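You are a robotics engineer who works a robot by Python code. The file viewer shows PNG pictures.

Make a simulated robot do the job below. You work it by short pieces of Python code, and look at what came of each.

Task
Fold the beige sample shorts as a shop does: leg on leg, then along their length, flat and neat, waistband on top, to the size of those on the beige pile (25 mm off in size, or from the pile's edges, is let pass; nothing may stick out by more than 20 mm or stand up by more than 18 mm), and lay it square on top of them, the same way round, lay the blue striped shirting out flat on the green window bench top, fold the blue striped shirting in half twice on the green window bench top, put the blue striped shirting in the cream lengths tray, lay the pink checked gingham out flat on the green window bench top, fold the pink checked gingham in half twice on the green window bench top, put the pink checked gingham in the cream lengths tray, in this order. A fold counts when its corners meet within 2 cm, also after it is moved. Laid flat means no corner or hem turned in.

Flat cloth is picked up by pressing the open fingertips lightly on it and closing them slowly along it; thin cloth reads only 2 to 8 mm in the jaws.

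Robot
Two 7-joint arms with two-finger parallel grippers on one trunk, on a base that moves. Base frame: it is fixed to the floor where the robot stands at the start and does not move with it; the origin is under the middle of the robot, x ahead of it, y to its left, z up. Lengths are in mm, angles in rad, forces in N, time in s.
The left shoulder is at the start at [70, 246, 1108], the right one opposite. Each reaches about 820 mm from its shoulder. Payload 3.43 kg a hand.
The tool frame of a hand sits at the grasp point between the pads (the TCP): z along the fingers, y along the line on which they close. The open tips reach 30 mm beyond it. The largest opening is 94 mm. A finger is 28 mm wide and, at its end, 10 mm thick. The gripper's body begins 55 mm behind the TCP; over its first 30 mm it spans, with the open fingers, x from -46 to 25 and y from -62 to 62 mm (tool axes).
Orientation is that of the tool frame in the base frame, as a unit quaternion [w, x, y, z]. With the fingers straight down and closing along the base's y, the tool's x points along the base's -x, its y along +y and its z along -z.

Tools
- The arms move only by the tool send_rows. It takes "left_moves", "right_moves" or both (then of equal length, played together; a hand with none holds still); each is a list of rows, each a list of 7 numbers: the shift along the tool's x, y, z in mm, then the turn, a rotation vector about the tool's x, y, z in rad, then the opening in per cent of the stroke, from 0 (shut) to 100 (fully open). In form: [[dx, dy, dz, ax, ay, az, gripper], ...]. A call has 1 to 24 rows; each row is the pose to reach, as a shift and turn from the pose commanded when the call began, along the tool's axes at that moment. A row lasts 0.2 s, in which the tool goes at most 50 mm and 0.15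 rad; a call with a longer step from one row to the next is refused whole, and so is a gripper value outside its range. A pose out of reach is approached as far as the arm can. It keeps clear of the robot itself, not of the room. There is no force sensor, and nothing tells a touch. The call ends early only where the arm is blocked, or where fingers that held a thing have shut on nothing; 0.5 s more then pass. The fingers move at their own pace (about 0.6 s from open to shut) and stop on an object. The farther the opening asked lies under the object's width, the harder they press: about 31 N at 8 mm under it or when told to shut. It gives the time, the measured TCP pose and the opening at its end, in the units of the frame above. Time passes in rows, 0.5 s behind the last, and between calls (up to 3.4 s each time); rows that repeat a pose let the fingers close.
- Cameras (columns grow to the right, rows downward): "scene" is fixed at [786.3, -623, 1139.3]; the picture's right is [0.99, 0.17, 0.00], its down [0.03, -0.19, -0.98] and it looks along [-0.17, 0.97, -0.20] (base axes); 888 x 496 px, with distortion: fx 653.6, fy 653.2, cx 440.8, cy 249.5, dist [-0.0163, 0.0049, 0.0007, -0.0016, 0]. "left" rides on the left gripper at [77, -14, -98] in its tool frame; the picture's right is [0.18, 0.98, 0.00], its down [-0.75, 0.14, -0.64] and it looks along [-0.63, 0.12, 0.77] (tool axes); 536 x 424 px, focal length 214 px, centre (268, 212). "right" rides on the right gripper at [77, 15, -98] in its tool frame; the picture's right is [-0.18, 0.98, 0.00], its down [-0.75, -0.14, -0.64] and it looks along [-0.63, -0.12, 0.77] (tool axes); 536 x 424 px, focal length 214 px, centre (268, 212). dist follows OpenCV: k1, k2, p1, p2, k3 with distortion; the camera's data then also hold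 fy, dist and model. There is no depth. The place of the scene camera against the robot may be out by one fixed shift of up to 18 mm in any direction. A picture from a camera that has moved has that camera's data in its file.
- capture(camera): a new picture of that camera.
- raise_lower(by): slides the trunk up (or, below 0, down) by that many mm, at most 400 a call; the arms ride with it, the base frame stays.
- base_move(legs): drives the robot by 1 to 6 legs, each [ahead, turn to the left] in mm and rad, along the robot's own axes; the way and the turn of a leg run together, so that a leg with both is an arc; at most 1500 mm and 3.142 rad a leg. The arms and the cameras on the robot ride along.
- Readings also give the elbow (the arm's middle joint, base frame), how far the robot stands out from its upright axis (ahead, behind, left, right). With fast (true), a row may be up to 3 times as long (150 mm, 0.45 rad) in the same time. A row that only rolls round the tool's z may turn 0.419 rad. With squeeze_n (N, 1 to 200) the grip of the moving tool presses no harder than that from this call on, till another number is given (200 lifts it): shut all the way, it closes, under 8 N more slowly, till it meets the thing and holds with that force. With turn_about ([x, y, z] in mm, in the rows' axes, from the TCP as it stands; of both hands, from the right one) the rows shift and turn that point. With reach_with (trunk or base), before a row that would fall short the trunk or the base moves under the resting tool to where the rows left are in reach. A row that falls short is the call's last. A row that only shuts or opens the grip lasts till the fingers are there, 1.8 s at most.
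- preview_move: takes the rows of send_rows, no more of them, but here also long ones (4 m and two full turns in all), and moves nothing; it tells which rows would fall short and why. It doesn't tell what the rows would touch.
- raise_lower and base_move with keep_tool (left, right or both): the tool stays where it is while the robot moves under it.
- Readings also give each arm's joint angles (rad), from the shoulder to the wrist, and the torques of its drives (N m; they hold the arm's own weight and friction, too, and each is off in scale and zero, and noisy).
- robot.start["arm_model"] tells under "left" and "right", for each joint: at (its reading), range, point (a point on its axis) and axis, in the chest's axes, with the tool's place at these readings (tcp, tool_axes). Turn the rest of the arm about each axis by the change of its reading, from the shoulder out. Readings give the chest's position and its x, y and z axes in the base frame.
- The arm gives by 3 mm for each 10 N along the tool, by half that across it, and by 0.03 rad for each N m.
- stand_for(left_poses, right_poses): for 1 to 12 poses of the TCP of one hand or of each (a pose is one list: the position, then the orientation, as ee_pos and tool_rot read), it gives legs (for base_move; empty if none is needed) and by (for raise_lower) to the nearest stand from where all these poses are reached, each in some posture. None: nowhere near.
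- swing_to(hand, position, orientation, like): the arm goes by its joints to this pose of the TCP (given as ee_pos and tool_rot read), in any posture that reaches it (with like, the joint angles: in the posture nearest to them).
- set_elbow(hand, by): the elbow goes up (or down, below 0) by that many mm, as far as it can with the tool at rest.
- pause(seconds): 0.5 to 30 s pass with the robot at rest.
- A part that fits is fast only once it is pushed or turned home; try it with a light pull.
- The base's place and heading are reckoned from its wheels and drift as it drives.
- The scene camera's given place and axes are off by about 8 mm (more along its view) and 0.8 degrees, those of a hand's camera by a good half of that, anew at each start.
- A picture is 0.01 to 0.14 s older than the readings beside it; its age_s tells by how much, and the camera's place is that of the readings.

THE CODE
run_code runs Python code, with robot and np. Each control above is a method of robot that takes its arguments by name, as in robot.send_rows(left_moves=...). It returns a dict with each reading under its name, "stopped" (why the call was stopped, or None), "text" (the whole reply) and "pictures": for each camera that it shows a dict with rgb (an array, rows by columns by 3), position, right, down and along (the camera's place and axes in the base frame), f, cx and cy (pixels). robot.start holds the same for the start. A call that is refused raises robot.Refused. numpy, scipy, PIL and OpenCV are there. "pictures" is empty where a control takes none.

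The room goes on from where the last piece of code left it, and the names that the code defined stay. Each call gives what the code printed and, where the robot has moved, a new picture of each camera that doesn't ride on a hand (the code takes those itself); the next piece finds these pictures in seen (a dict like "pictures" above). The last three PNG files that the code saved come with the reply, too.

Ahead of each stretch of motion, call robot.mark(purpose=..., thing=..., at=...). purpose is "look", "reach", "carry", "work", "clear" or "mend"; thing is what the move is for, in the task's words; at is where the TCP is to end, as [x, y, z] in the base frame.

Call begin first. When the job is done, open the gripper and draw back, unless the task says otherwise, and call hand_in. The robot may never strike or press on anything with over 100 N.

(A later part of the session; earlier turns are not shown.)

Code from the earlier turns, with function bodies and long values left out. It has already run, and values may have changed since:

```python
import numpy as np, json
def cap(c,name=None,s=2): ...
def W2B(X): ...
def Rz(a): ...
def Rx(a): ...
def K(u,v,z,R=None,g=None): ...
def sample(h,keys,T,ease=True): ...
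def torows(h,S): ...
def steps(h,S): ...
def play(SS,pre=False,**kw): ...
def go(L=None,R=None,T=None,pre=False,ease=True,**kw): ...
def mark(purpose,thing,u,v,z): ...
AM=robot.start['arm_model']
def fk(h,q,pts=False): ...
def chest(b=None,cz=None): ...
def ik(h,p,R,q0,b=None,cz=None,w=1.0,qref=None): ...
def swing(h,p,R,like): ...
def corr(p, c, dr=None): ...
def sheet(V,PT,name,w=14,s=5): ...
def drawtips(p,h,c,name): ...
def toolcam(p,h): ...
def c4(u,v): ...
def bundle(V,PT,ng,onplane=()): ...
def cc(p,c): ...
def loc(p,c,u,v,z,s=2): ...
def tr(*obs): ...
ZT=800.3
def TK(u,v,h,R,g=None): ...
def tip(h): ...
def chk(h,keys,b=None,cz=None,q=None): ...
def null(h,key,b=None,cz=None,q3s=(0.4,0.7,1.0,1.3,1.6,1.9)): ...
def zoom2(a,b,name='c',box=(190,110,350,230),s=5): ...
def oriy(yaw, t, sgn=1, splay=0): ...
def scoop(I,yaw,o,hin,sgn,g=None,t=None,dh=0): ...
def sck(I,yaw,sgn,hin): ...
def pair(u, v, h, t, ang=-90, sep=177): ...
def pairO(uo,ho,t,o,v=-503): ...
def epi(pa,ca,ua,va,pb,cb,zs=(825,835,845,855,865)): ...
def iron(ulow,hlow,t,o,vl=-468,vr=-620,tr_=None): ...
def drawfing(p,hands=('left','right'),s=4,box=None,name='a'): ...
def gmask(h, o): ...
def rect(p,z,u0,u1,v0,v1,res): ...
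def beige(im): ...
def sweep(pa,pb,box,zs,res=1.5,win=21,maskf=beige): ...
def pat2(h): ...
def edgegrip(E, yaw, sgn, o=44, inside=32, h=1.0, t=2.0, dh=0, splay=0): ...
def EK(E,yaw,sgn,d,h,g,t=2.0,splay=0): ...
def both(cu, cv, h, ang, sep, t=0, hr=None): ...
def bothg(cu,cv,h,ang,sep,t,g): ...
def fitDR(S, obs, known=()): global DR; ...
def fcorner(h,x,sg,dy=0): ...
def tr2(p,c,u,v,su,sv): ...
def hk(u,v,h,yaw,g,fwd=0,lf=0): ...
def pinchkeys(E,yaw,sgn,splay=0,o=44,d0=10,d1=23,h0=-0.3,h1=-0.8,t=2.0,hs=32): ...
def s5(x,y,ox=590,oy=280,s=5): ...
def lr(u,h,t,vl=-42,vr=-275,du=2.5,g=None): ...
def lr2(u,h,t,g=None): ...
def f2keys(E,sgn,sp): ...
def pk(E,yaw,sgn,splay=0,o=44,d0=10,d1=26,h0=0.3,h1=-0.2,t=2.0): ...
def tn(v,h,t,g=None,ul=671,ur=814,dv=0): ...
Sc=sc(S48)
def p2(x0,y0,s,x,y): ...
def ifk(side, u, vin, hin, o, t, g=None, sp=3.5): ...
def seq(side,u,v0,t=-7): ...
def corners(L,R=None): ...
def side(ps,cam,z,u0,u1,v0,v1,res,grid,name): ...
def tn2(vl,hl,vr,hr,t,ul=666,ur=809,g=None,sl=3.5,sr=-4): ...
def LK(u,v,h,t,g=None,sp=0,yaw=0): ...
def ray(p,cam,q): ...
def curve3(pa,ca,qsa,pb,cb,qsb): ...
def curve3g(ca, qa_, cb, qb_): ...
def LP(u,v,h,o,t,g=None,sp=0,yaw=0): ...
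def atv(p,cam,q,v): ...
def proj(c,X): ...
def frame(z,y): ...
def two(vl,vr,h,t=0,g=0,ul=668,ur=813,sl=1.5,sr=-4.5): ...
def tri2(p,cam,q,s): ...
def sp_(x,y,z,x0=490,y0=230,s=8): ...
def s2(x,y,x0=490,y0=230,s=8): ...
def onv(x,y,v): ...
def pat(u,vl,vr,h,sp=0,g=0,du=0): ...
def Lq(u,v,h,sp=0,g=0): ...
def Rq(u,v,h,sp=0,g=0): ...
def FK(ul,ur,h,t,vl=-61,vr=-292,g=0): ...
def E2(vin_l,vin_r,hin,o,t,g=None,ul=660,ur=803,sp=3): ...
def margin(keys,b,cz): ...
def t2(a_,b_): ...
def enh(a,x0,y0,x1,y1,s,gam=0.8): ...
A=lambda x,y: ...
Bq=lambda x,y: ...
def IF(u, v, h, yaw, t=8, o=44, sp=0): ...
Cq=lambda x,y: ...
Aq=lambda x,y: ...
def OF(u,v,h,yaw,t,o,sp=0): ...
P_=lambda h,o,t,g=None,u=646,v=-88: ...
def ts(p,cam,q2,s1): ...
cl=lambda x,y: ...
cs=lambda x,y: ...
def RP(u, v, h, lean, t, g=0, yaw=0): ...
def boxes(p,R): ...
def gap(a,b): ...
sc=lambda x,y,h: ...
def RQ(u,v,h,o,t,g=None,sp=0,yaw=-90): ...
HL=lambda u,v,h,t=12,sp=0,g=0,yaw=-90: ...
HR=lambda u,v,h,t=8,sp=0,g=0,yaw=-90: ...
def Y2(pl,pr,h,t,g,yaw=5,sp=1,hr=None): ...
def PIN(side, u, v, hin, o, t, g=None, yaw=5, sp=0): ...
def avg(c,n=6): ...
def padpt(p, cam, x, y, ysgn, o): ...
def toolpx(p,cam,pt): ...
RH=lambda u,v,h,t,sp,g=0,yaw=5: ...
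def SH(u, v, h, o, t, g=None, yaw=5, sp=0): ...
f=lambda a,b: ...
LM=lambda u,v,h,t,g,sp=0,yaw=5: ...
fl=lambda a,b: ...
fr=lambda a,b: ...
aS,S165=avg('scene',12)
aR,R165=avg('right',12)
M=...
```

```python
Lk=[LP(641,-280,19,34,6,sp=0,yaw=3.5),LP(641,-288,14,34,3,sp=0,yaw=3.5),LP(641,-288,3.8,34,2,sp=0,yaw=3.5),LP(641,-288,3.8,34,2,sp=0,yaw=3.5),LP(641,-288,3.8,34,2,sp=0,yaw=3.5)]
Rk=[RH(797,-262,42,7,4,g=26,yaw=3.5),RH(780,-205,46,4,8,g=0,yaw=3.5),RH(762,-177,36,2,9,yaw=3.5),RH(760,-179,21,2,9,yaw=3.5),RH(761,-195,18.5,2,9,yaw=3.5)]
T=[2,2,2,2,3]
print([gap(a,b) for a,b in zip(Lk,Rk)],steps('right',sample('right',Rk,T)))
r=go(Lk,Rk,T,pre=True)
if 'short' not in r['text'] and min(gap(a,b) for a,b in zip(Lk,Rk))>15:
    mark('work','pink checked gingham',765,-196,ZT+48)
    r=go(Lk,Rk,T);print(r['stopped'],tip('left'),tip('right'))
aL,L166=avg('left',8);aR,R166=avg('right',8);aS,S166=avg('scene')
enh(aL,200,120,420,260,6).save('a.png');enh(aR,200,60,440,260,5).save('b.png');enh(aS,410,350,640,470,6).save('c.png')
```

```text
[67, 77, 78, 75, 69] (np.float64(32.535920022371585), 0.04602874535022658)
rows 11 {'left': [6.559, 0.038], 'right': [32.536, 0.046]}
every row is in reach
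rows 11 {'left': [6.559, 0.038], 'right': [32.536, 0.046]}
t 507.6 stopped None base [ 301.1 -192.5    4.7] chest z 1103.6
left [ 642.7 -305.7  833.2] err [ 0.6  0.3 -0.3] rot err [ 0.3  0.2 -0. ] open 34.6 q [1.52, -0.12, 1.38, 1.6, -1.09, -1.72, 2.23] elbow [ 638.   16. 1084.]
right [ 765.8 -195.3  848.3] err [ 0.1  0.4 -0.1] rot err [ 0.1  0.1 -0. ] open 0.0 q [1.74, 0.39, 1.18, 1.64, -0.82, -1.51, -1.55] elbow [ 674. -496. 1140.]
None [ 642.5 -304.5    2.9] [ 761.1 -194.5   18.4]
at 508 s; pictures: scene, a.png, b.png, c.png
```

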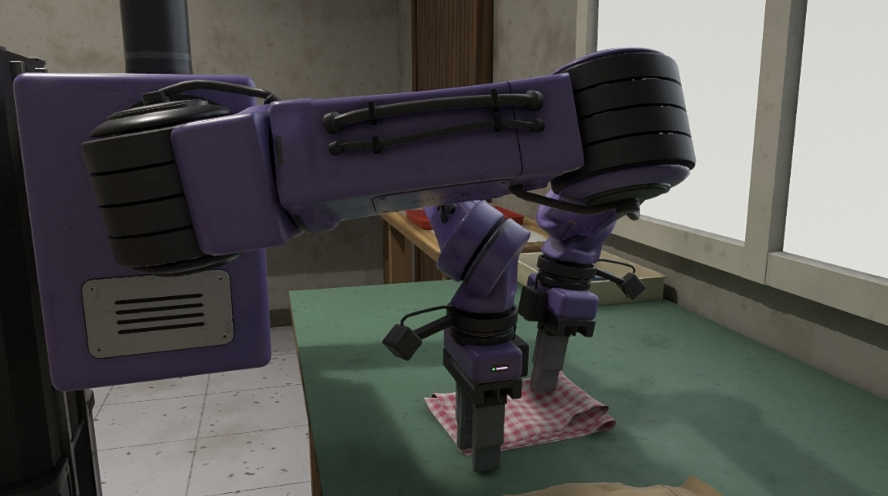

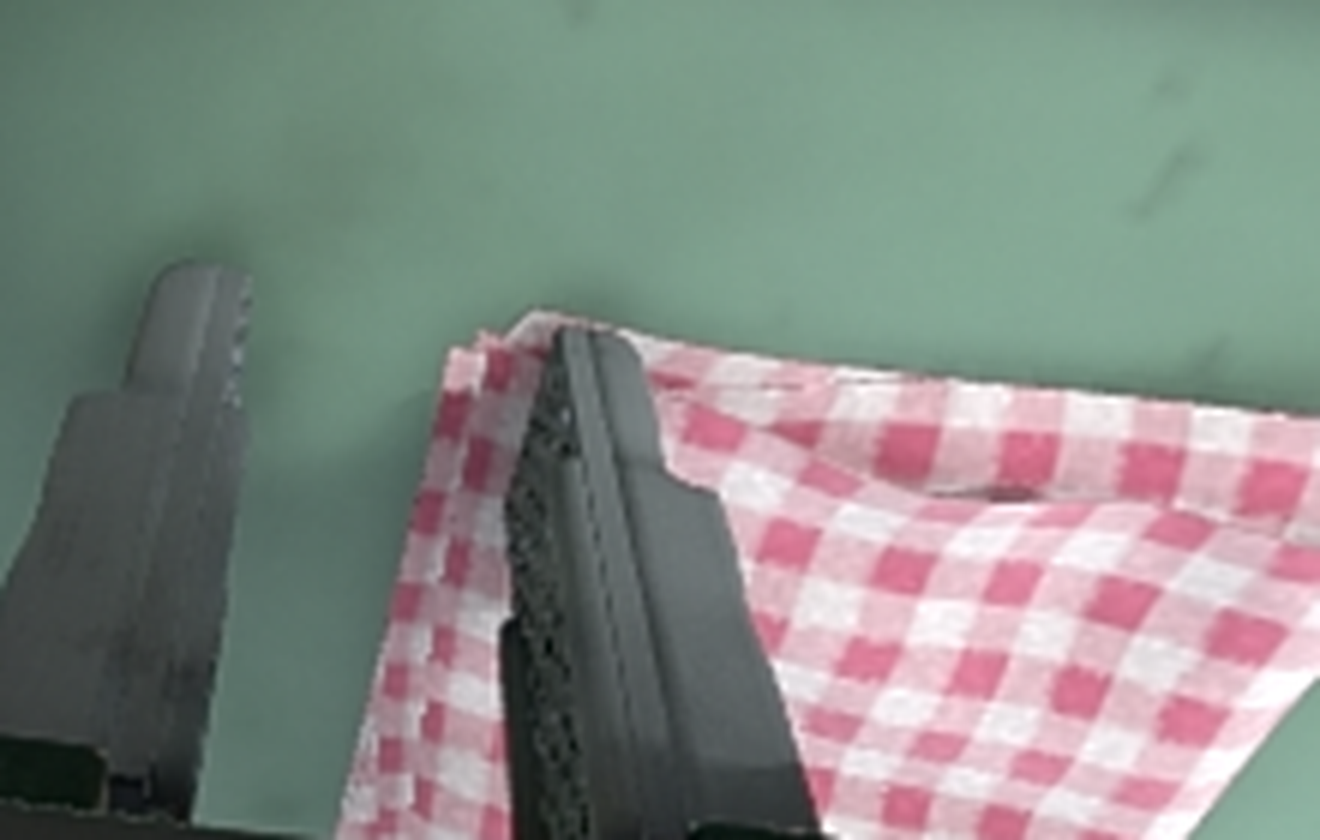

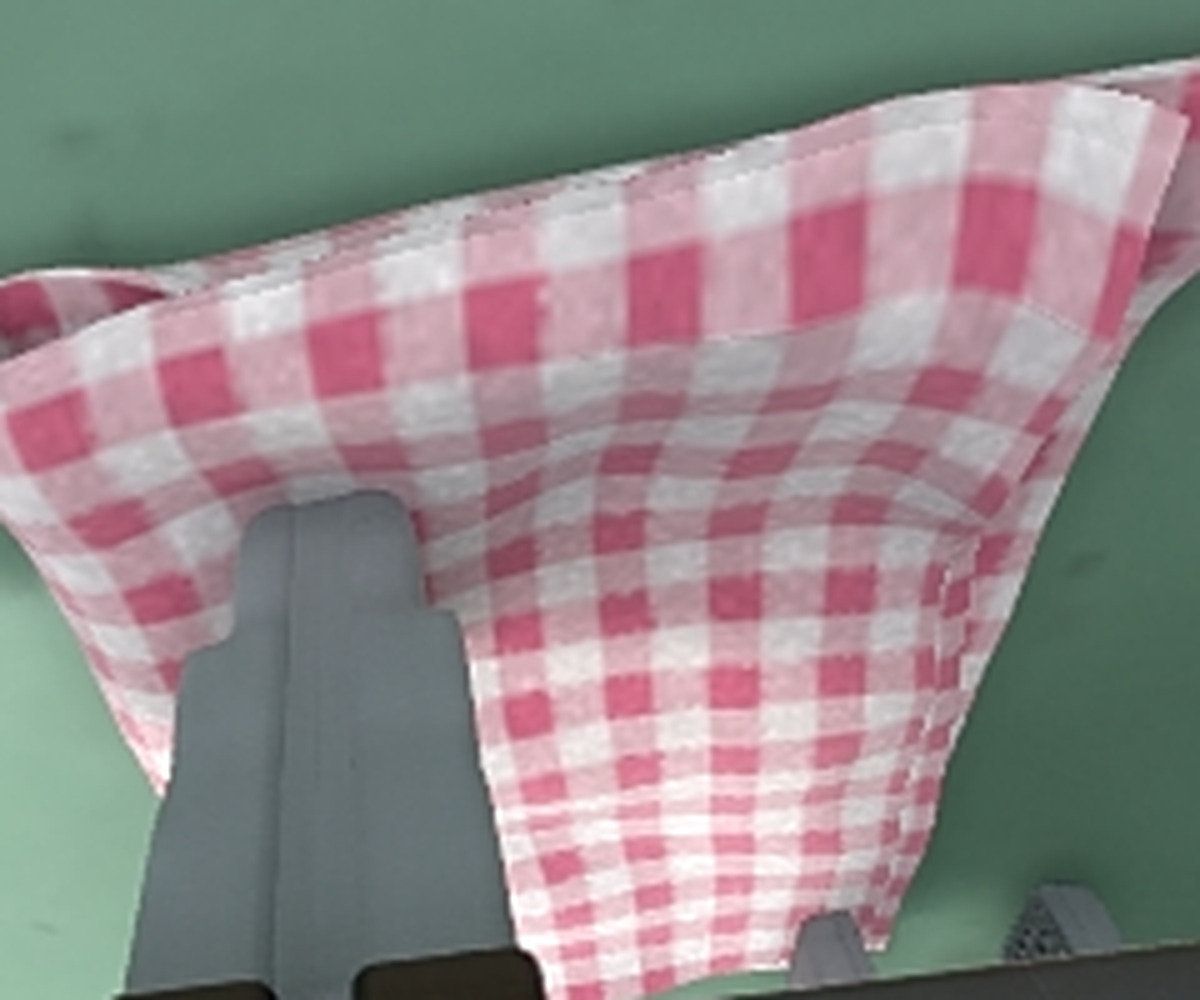

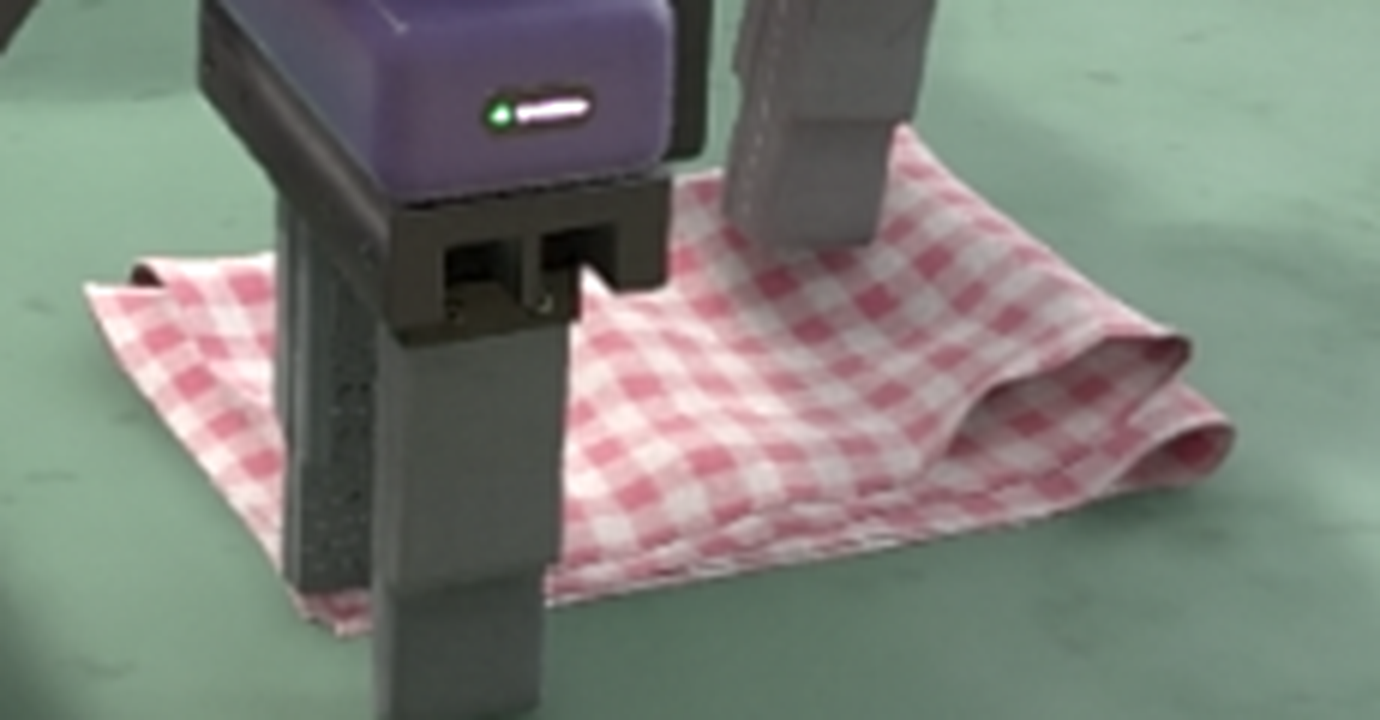

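```python
enh(aR,380,40,490,150,10).save('a.png');enh(aS,560,385,630,445,16).save('b.png')
print(ts(R166,'right',p2(200,60,5,1186,120),(410+1190/6-.5,350+345/6-.5)))
for n,a,h in [('NR?',(483,330),2),('FR',(537,312),4),('FL',(447,348),4),('NL',(490,348),6)]: print(n,loc(L166,'left',*p2(200,120,6,*a),ZT+h))
```

```text
(array([ 808.9, -271.7,   22.2]), [1.9, 1.9])
NR? [ 631.2 -296.5  802.3]
FR [ 626.5 -291.6  804.3]
FL [ 633.4 -300.4  804.3]
NL [ 631.1 -296.   806.3]
at 508 s; pictures: a.png, b.png
```

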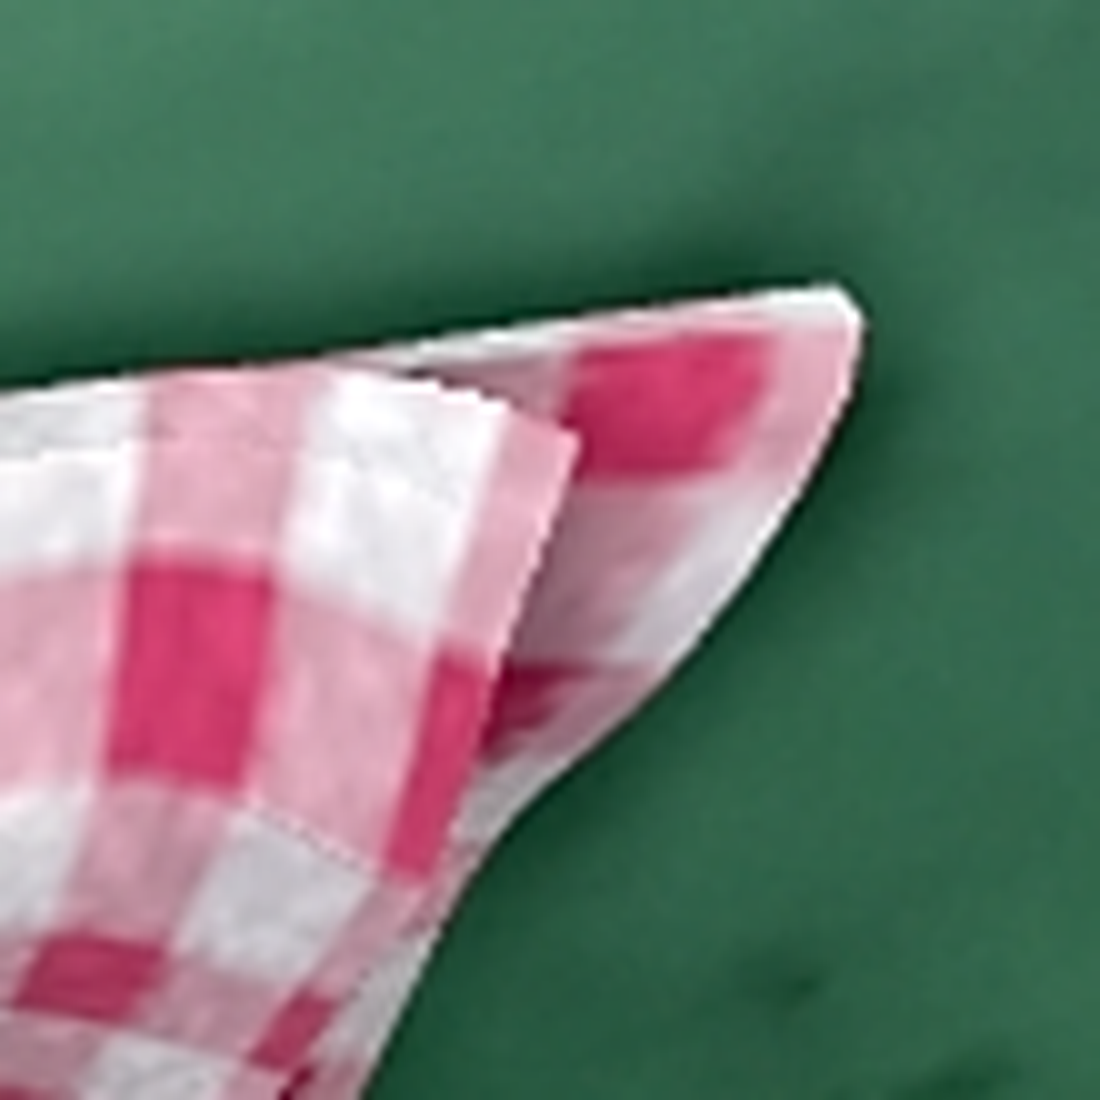

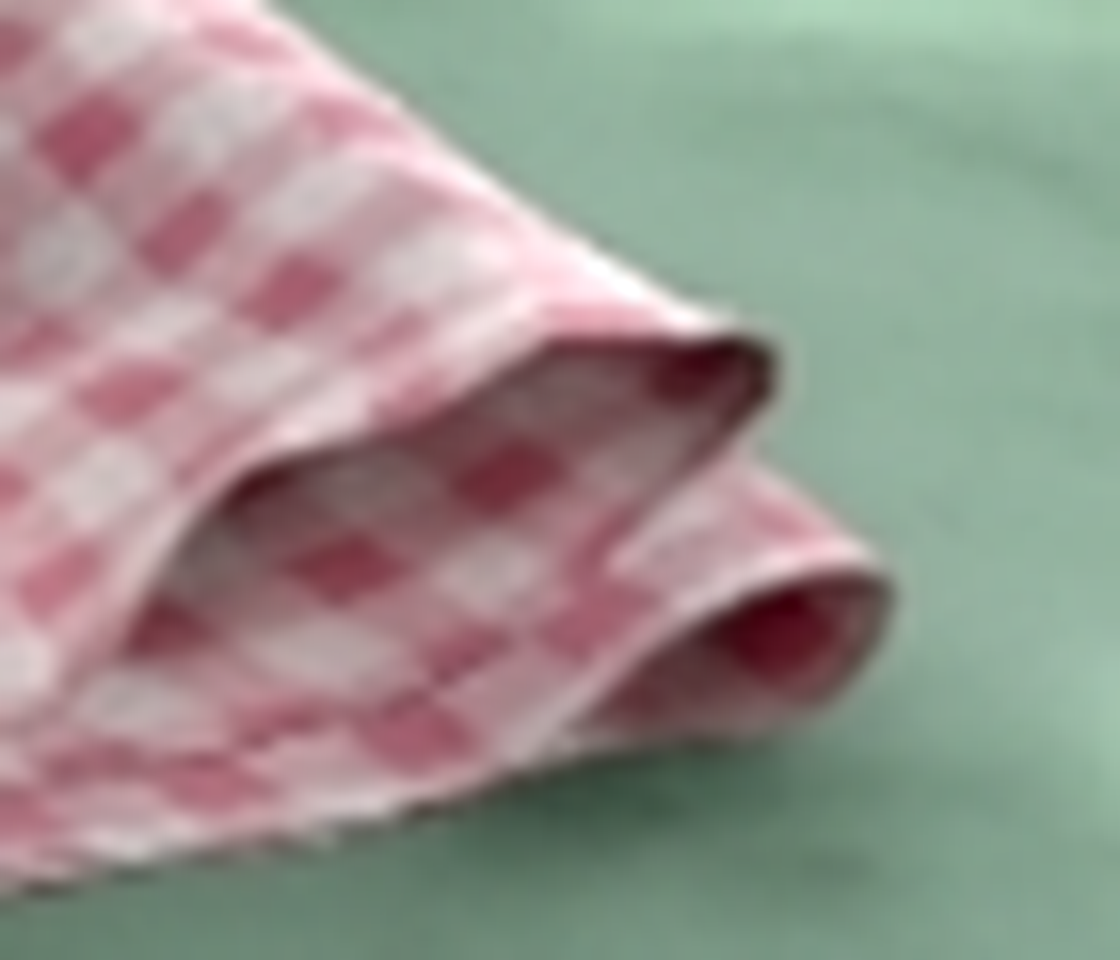

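```python
g=lambda a,b:ts(R166,'right',p2(380,40,10,*a),(560+b[0]/16-.5,385+b[1]/16-.5))
U_=g((578,432),(775,360));L_=g((855,305),(892,595));print(U_,L_,np.linalg.norm(U_[0]-L_[0]))
print('upper top edge',g((485,660),(630,330)),g((420,880),(520,345)))
print('lower top edge',g((832,450),(790,570)),g((660,668),(660,630)))
print(W2B(Sc['position']))
```

```text
(array([ 809.1, -271.7,   22.2]), [1.8, 1.8]) (array([ 809.1, -288.8,   11.9]), [2.2, 2.2]) 19.962464777677148
upper top edge (array([ 799.9, -269.8,   24.7]), [0.6, 0.6]) (array([ 790.1, -270.9,   25.4]), [1.0, 1.0])
lower top edge (array([ 802.8, -288.4,   14.4]), [0.8, 0.8]) (array([ 792.3, -288.1,   11.2]), [1.4, 1.4])
[ 452.59193123 -904.86598947 1151.31472663]
at 508 s; pictures: none, as the robot has not moved
```

```python
def RS(u,v,h,o,t,g=None,yaw=93.5):
    # right hand: lower pad's foot at (u,v,h), fingers pointing along turned +v
    y=Rz(yaw)@Rx(t)@np.array([0,1.,0]);m=np.array([u,v,h])+o/2*y
    return TK(*m,oriy(yaw,t,-1,0),o if g is None else g)
print(AM['right']['range'])
for yaw,t in((93.5,40),(80,40),(70,42)):
    ks=[RH(775,-205,50,4,6,g=10,yaw=20),RS(815,-240,40,30,22,yaw=yaw*.65),RS(822,-258,13,34,t,yaw=yaw),RS(797,-258,12.5,30,t,yaw=yaw),RS(795,-274,26,2,t,yaw=yaw)]
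    print(yaw,t);chk('right',ks)
```

```text
[[-1.15192, 2.96706], [-0.40143, 2.56563], [-2.56563, 2.56563], [0.03491, 2.51327], [-2.86234, 2.86234], [-2.86234, 2.86234], [-3.00197, 3.00197]]
93.5 40
right [ 779. -206.  880.] q [ 1.76  0.45  1.25  1.65 -0.81 -1.6  -1.81] err 0.0 elbow [ 668. -510. 1145.]
right [ 813. -239.  874.] q [ 1.53  0.53  1.47  1.42 -0.64 -1.8  -2.7 ] err 0.0 elbow [ 664. -532. 1090.]
right [ 828. -258.  847.] q [ 1.38  0.2   1.56  0.8  -0.19 -2.59 -2.97] err 0.0 elbow [ 677. -437. 1050.]
right [ 805. -258.  845.] q [ 1.36  0.29  1.58  1.   -0.23 -2.52 -2.93] err 0.0 elbow [ 674. -465. 1045.]
right [ 813. -273.  850.] q [ 1.38  0.31  1.57  0.97 -0.2  -2.55 -2.94] err 0.0 elbow [ 674. -470. 1050.]
80 40
right [ 779. -206.  880.] q [ 1.76  0.45  1.25  1.65 -0.81 -1.6  -1.81] err 0.0 elbow [ 668. -510. 1145.]
right [ 813. -238.  874.] q [ 1.54  0.57  1.46  1.47 -0.67 -1.71 -2.6 ] err 0.0 elbow [ 660. -542. 1093.]
right [ 828. -259.  847.] q [ 1.42  0.3   1.48  0.9  -0.21 -2.32 -2.97] err 0.0 elbow [ 676. -466. 1058.]
right [ 805. -259.  845.] q [ 1.41  0.39  1.49  1.08 -0.27 -2.24 -2.94] err 0.0 elbow [ 672. -491. 1057.]
right [ 813. -277.  850.] q [ 1.42  0.41  1.49  1.06 -0.24 -2.28 -2.95] err 0.0 elbow [ 671. -498. 1060.]
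70 42
right [ 779. -206.  880.] q [ 1.76  0.45  1.25  1.65 -0.81 -1.6  -1.81] err 0.0 elbow [ 668. -510. 1145.]
right [ 813. -238.  874.] q [ 1.55  0.6   1.45  1.5  -0.7  -1.64 -2.52] err 0.0 elbow [ 657. -549. 1095.]
right [ 829. -261.  847.] q [ 1.4   0.36  1.51  0.94 -0.22 -2.22 -2.9 ] err 0.0 elbow [ 673. -484. 1054.]
right [ 805. -261.  845.] q [ 1.39  0.45  1.51  1.12 -0.27 -2.13 -2.88] err 0.0 elbow [ 667. -509. 1053.]
right [ 813. -281.  849.] q [ 1.4   0.48  1.51  1.1  -0.24 -2.18 -2.89] err 0.0 elbow [ 665. -517. 1056.]
at 508 s; pictures: none, as the robot has not moved
```

```python
def RS(u,v,h,o,t,g=None,yaw=88):
    y=Rz(yaw)@Rx(t)@np.array([0,1.,0]);m=np.array([u,v,h])+o/2*y
    return TK(*m,oriy(yaw-180,-t,-1,0),o if g is None else g)
Rk=[RH(772,-203,44,0,8,g=6,yaw=-12),RS(822,-236,38,30,22,yaw=125),RS(826,-257,16,36,38),RS(823,-258,12.5,36,40)]
T=[2,5,5,1]
chk('right',Rk+[RS(797,-258,12.5,30,40),RS(795,-274,26,2,40)])
print(steps('right',sample('right',Rk,T)),[gap(Lk[-1],k) for k in Rk])
r=go(None,Rk,T,pre=True)
```

```text
right [ 776. -204.  874.] q [ 1.83  0.41  1.15  1.64 -0.76 -1.5  -1.31] err 0.0 elbow [ 668. -500. 1163.]
right [ 820. -238.  872.] q [ 1.88  0.16  0.91  1.23 -0.35 -1.82 -0.7 ] err 0.0 elbow [ 673. -432. 1173.]
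right [ 830. -257.  851.] q [ 1.7   0.14  0.86  0.87  0.12 -2.09 -0.25] err 0.0 elbow [ 681. -427. 1122.]
right [ 828. -258.  847.] q [ 1.67  0.13  0.86  0.83  0.17 -2.14 -0.23] err 0.0 elbow [ 682. -423. 1114.]
right [ 805. -258.  845.] q [ 1.73  0.2   0.86  1.03  0.09 -2.01 -0.24] err 0.0 elbow [ 681. -444. 1129.]
right [ 814. -275.  850.] q [ 1.73  0.22  0.85  1.    0.1  -2.05 -0.25] err 0.0 elbow [ 680. -450. 1130.]
(np.float64(15.73656955353271), 0.17255991564917517) [62, 98, 126, 127]
rows 13 {'right': [15.737, 0.173]}
every row is in reach
at 508 s; pictures: scene
```

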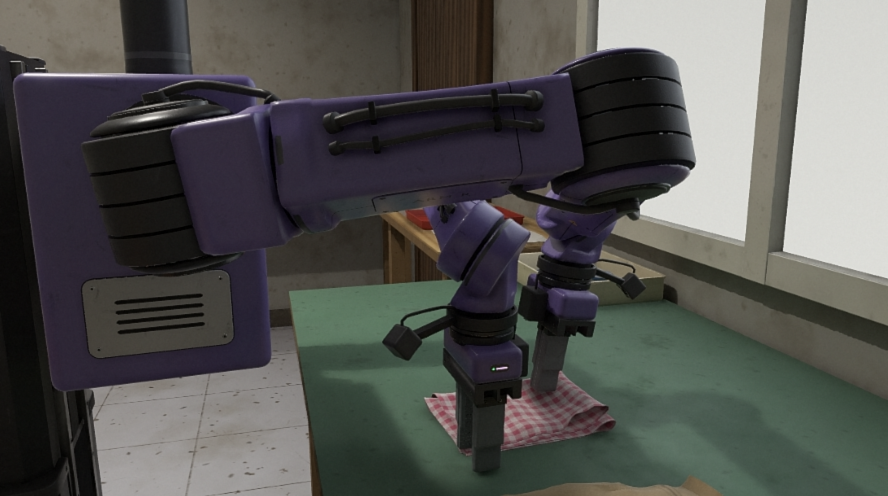

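```python
T=[3,6,6,1]
print(steps('right',sample('right',Rk,T)))
r=go(None,Rk,T,pre=True)
if 'short' not in r['text'] and steps('right',sample('right',Rk,T))[1]<0.15:
    mark('mend','pink checked gingham',828,-258,ZT+47)
    r=go(None,Rk,T);print(r['stopped'],tip('left'),tip('right'))
aR,R167=avg('right',10);aS,S167=avg('scene')
enh(aR,190,100,350,250,7).save('a.png');enh(aS,520,350,680,450,8).save('b.png')
```

```text
(np.float64(12.048520536370901), 0.14844224874894943)
rows 16 {'right': [12.049, 0.148]}
every row is in reach
rows 16 {'right': [12.049, 0.148]}
t 511.4 stopped None base [ 301.1 -192.5    4.7] chest z 1103.5
left [ 642.7 -305.8  833.2] err [ 0.6  0.2 -0.3] rot err [ 0.3  0.2 -0. ] open 34.6 q [1.52, -0.12, 1.38, 1.6, -1.09, -1.72, 2.23] elbow [ 638.   16. 1084.]
right [ 828.9 -258.   846.9] err [ 0.4  0.2 -0.5] rot err [-0.2 -0.  -0. ] open 35.9 q [1.7, 0.1, 0.77, 0.83, 0.23, -2.11, -0.27] elbow [ 682. -418. 1120.]
None [ 642.5 -304.6    2.9] [ 809.7 -257.4   23.6]
at 511 s; pictures: scene, a.png, b.png
```

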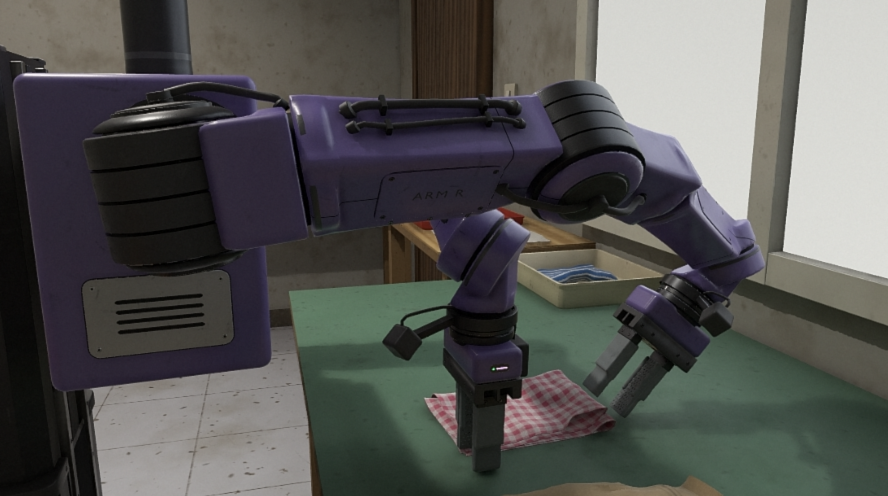

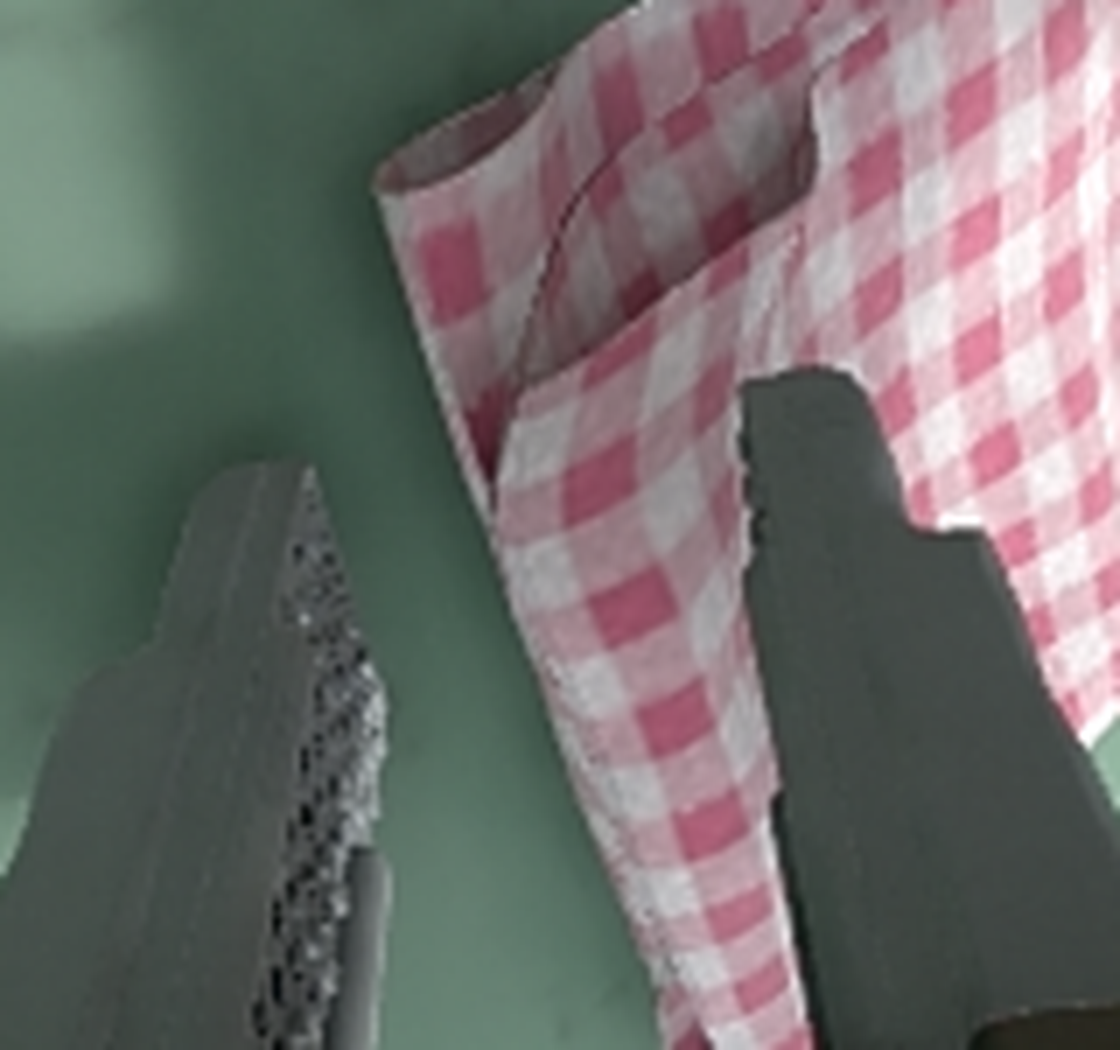

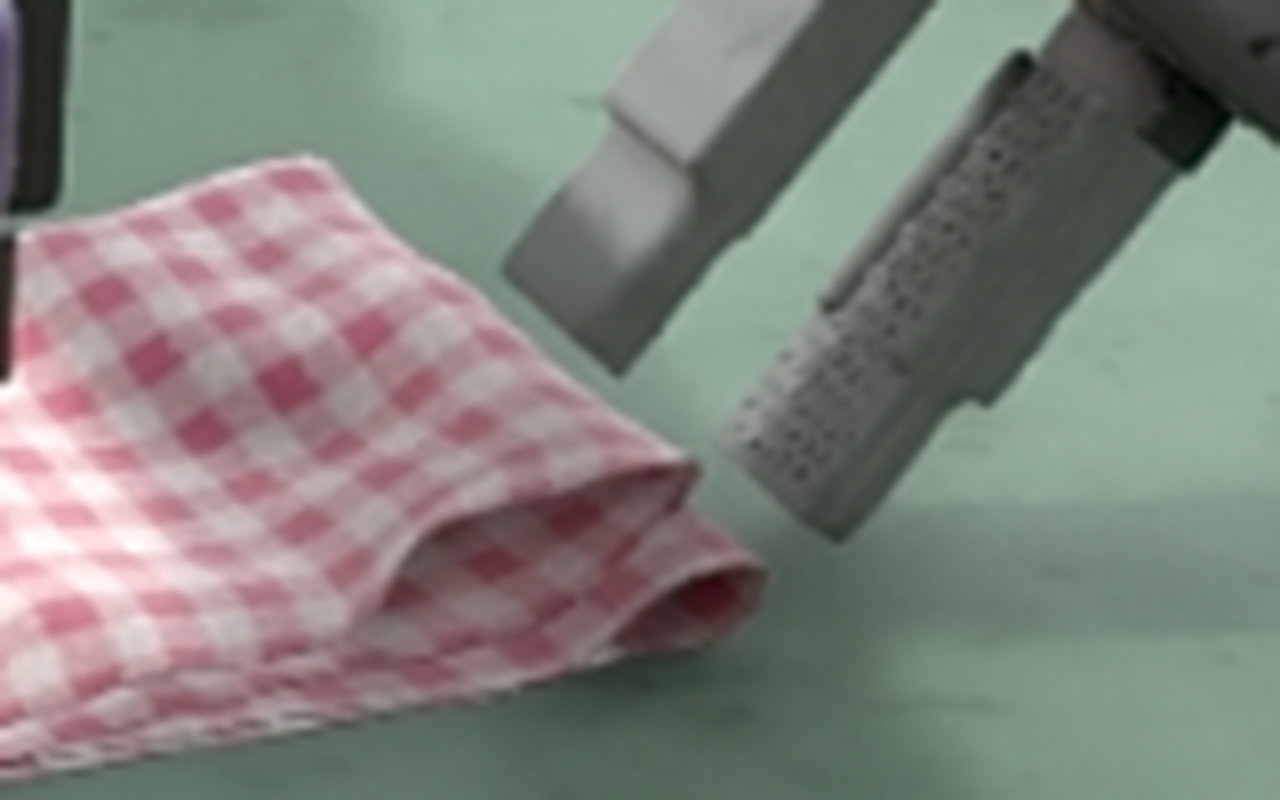

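```python
g=lambda a,b:ts(R167,'right',p2(190,100,7,*a),(520+b[0]/8-.5,350+b[1]/8-.5))
U_=g((520,398),(697,466));L_=g((378,190),(764,570));print(U_,L_,np.linalg.norm(U_[0]-L_[0]))
print('inner lip',g((560,230),(630,545)),g((620,150),(585,580)))
print('foot',g((315,465),(838,538)), 'upper foot',g((742,385),(622,378)))
for a in[(495,520),(520,620),(570,740),(620,860)]:
    print([tuple(float(x) for x in loc(R167,'right',*p2(190,100,7,*a),ZT+h)[:2]) for h in(5,10,15,20)])
```

```text
(array([ 808.6, -271.9,   22.1]), [1.1, 1.1]) (array([ 810.7, -288.9,   13.2]), [0.5, 0.5]) 19.30336758184955
inner lip (array([ 794.8, -279.2,   14.6]), [0.6, 0.6]) (array([ 785.6, -282.7,   12.6]), [1.2, 1.2])
foot (array([ 827.1, -274.3,   12.5]), [4.8, 4.8]) upper foot (array([ 796.8, -270.8,   36.6]), [1.0, 1.0])
[(802.9, -250.4), (805.9, -253.7), (808.9, -257.0), (811.9, -260.4)]
[(803.2, -237.9), (806.2, -241.7), (809.2, -245.6), (812.2, -249.5)]
[(801.0, -219.2), (804.1, -223.9), (807.2, -228.6), (810.3, -233.3)]
[(798.5, -197.4), (801.7, -203.0), (804.9, -208.6), (808.1, -214.2)]
at 511 s; pictures: none, as the robot has not moved
```

```python
Rk=[RS(808,-258,12,34,40),RS(797.5,-258,12,30,40),RS(797,-258,12.5,16,40)]
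T=[2,2,2]
r=go(None,Rk,T,pre=True)
if 'short' not in r['text']:
    mark('mend','pink checked gingham',810,-258,ZT+41)
    r=go(None,Rk,T);print(r['stopped'],tip('left'),tip('right'))
aR,R168=avg('right',10);aS,S168=avg('scene')
enh(aR,190,100,350,250,7).save('a.png');enh(aS,550,370,650,450,12).save('b.png')
```

```text
rows 6 {'right': [7.452, 0.0]}
every row is in reach
rows 6 {'right': [7.452, 0.0]}
t 513.3 stopped None base [ 301.1 -192.5    4.7] chest z 1103.3
left [ 642.7 -305.8  833.2] err [ 0.6  0.2 -0.3] rot err [ 0.3  0.2 -0. ] open 34.6 q [1.52, -0.12, 1.38, 1.6, -1.09, -1.72, 2.23] elbow [ 638.   16. 1084.]
right [ 811.  -258.7  840.2] err [ 0.8 -0.2 -0.7] rot err [-0.2 -0.  -0. ] open 15.1 q [1.73, 0.16, 0.79, 0.98, 0.14, -2.01, -0.28] elbow [ 682. -434. 1129.]
None [ 642.5 -304.6    2.9] [ 791.7 -258.    16.9]
at 513 s; pictures: scene, a.png, b.png
```

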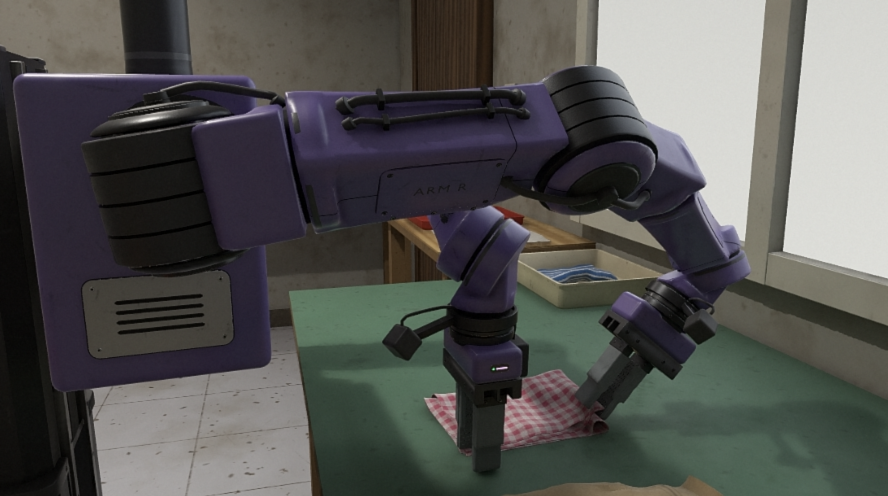

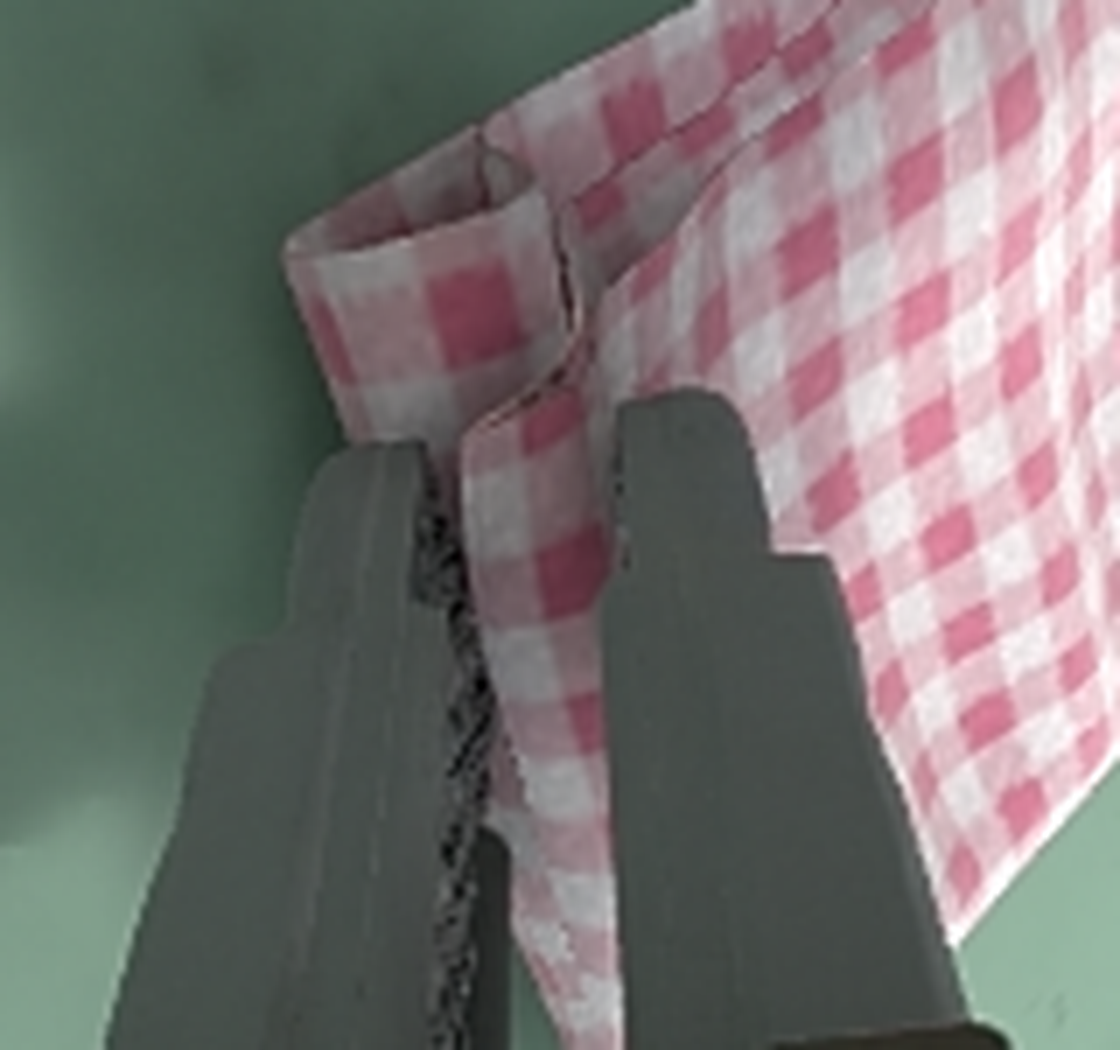

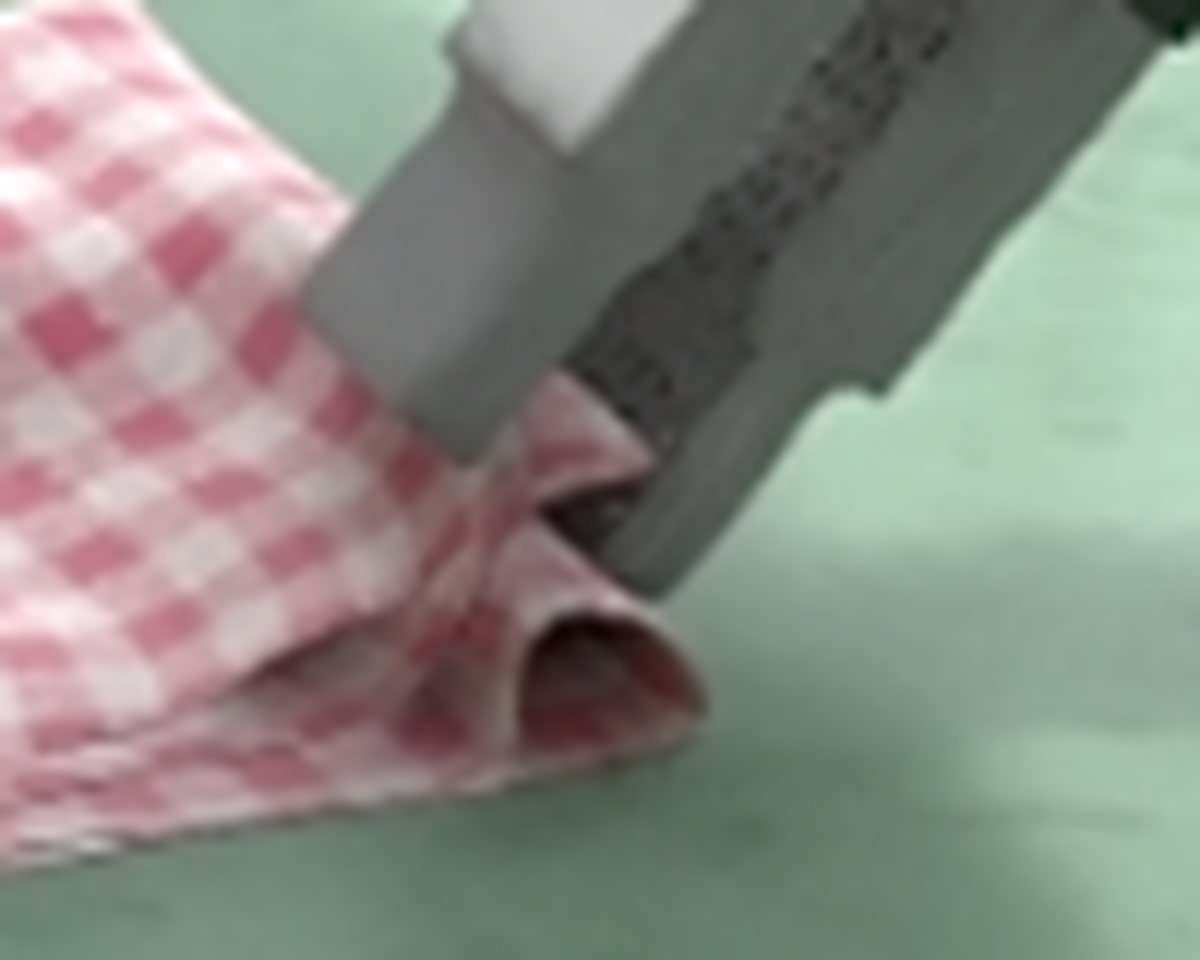

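```python
Rk=[RS(795,-258,18.5,2.4,40,g=0),RS(795,-258,18.5,2.4,40,g=0),RS(796,-260,30,2.4,44,g=0)]
T=[2,1,3]
r=go(None,Rk,T,pre=True)
if 'short' not in r['text']:
    mark('mend','pink checked gingham',815,-260,ZT+52)
    r=go(None,Rk,T);print(r['stopped'],tip('left'),tip('right'))
aR,R169=avg('right',10);aS,S169=avg('scene')
enh(aR,190,100,350,250,7).save('a.png');enh(aS,520,350,680,450,8).save('b.png')
```

```text
rows 6 {'right': [4.831, 0.032]}
every row is in reach
rows 6 {'right': [4.831, 0.032]}
t 515.0 stopped None base [ 301.1 -192.5    4.7] chest z 1103.3
left [ 642.6 -305.8  833.2] err [ 0.5  0.2 -0.3] rot err [ 0.3  0.2 -0. ] open 34.6 q [1.52, -0.12, 1.38, 1.6, -1.09, -1.72, 2.23] elbow [ 638.   16. 1084.]
right [ 817.1 -260.6  852.2] err [ 1.2  0.1 -0.5] rot err [ 0.1 -0.1 -0.1] open 12.2 q [1.7, 0.12, 0.79, 0.86, 0.29, -2.18, -0.22] elbow [ 683. -424. 1119.]
None [ 642.4 -304.6    2.9] [ 796.3 -259.8   30.3]
at 515 s; pictures: scene, a.png, b.png
```

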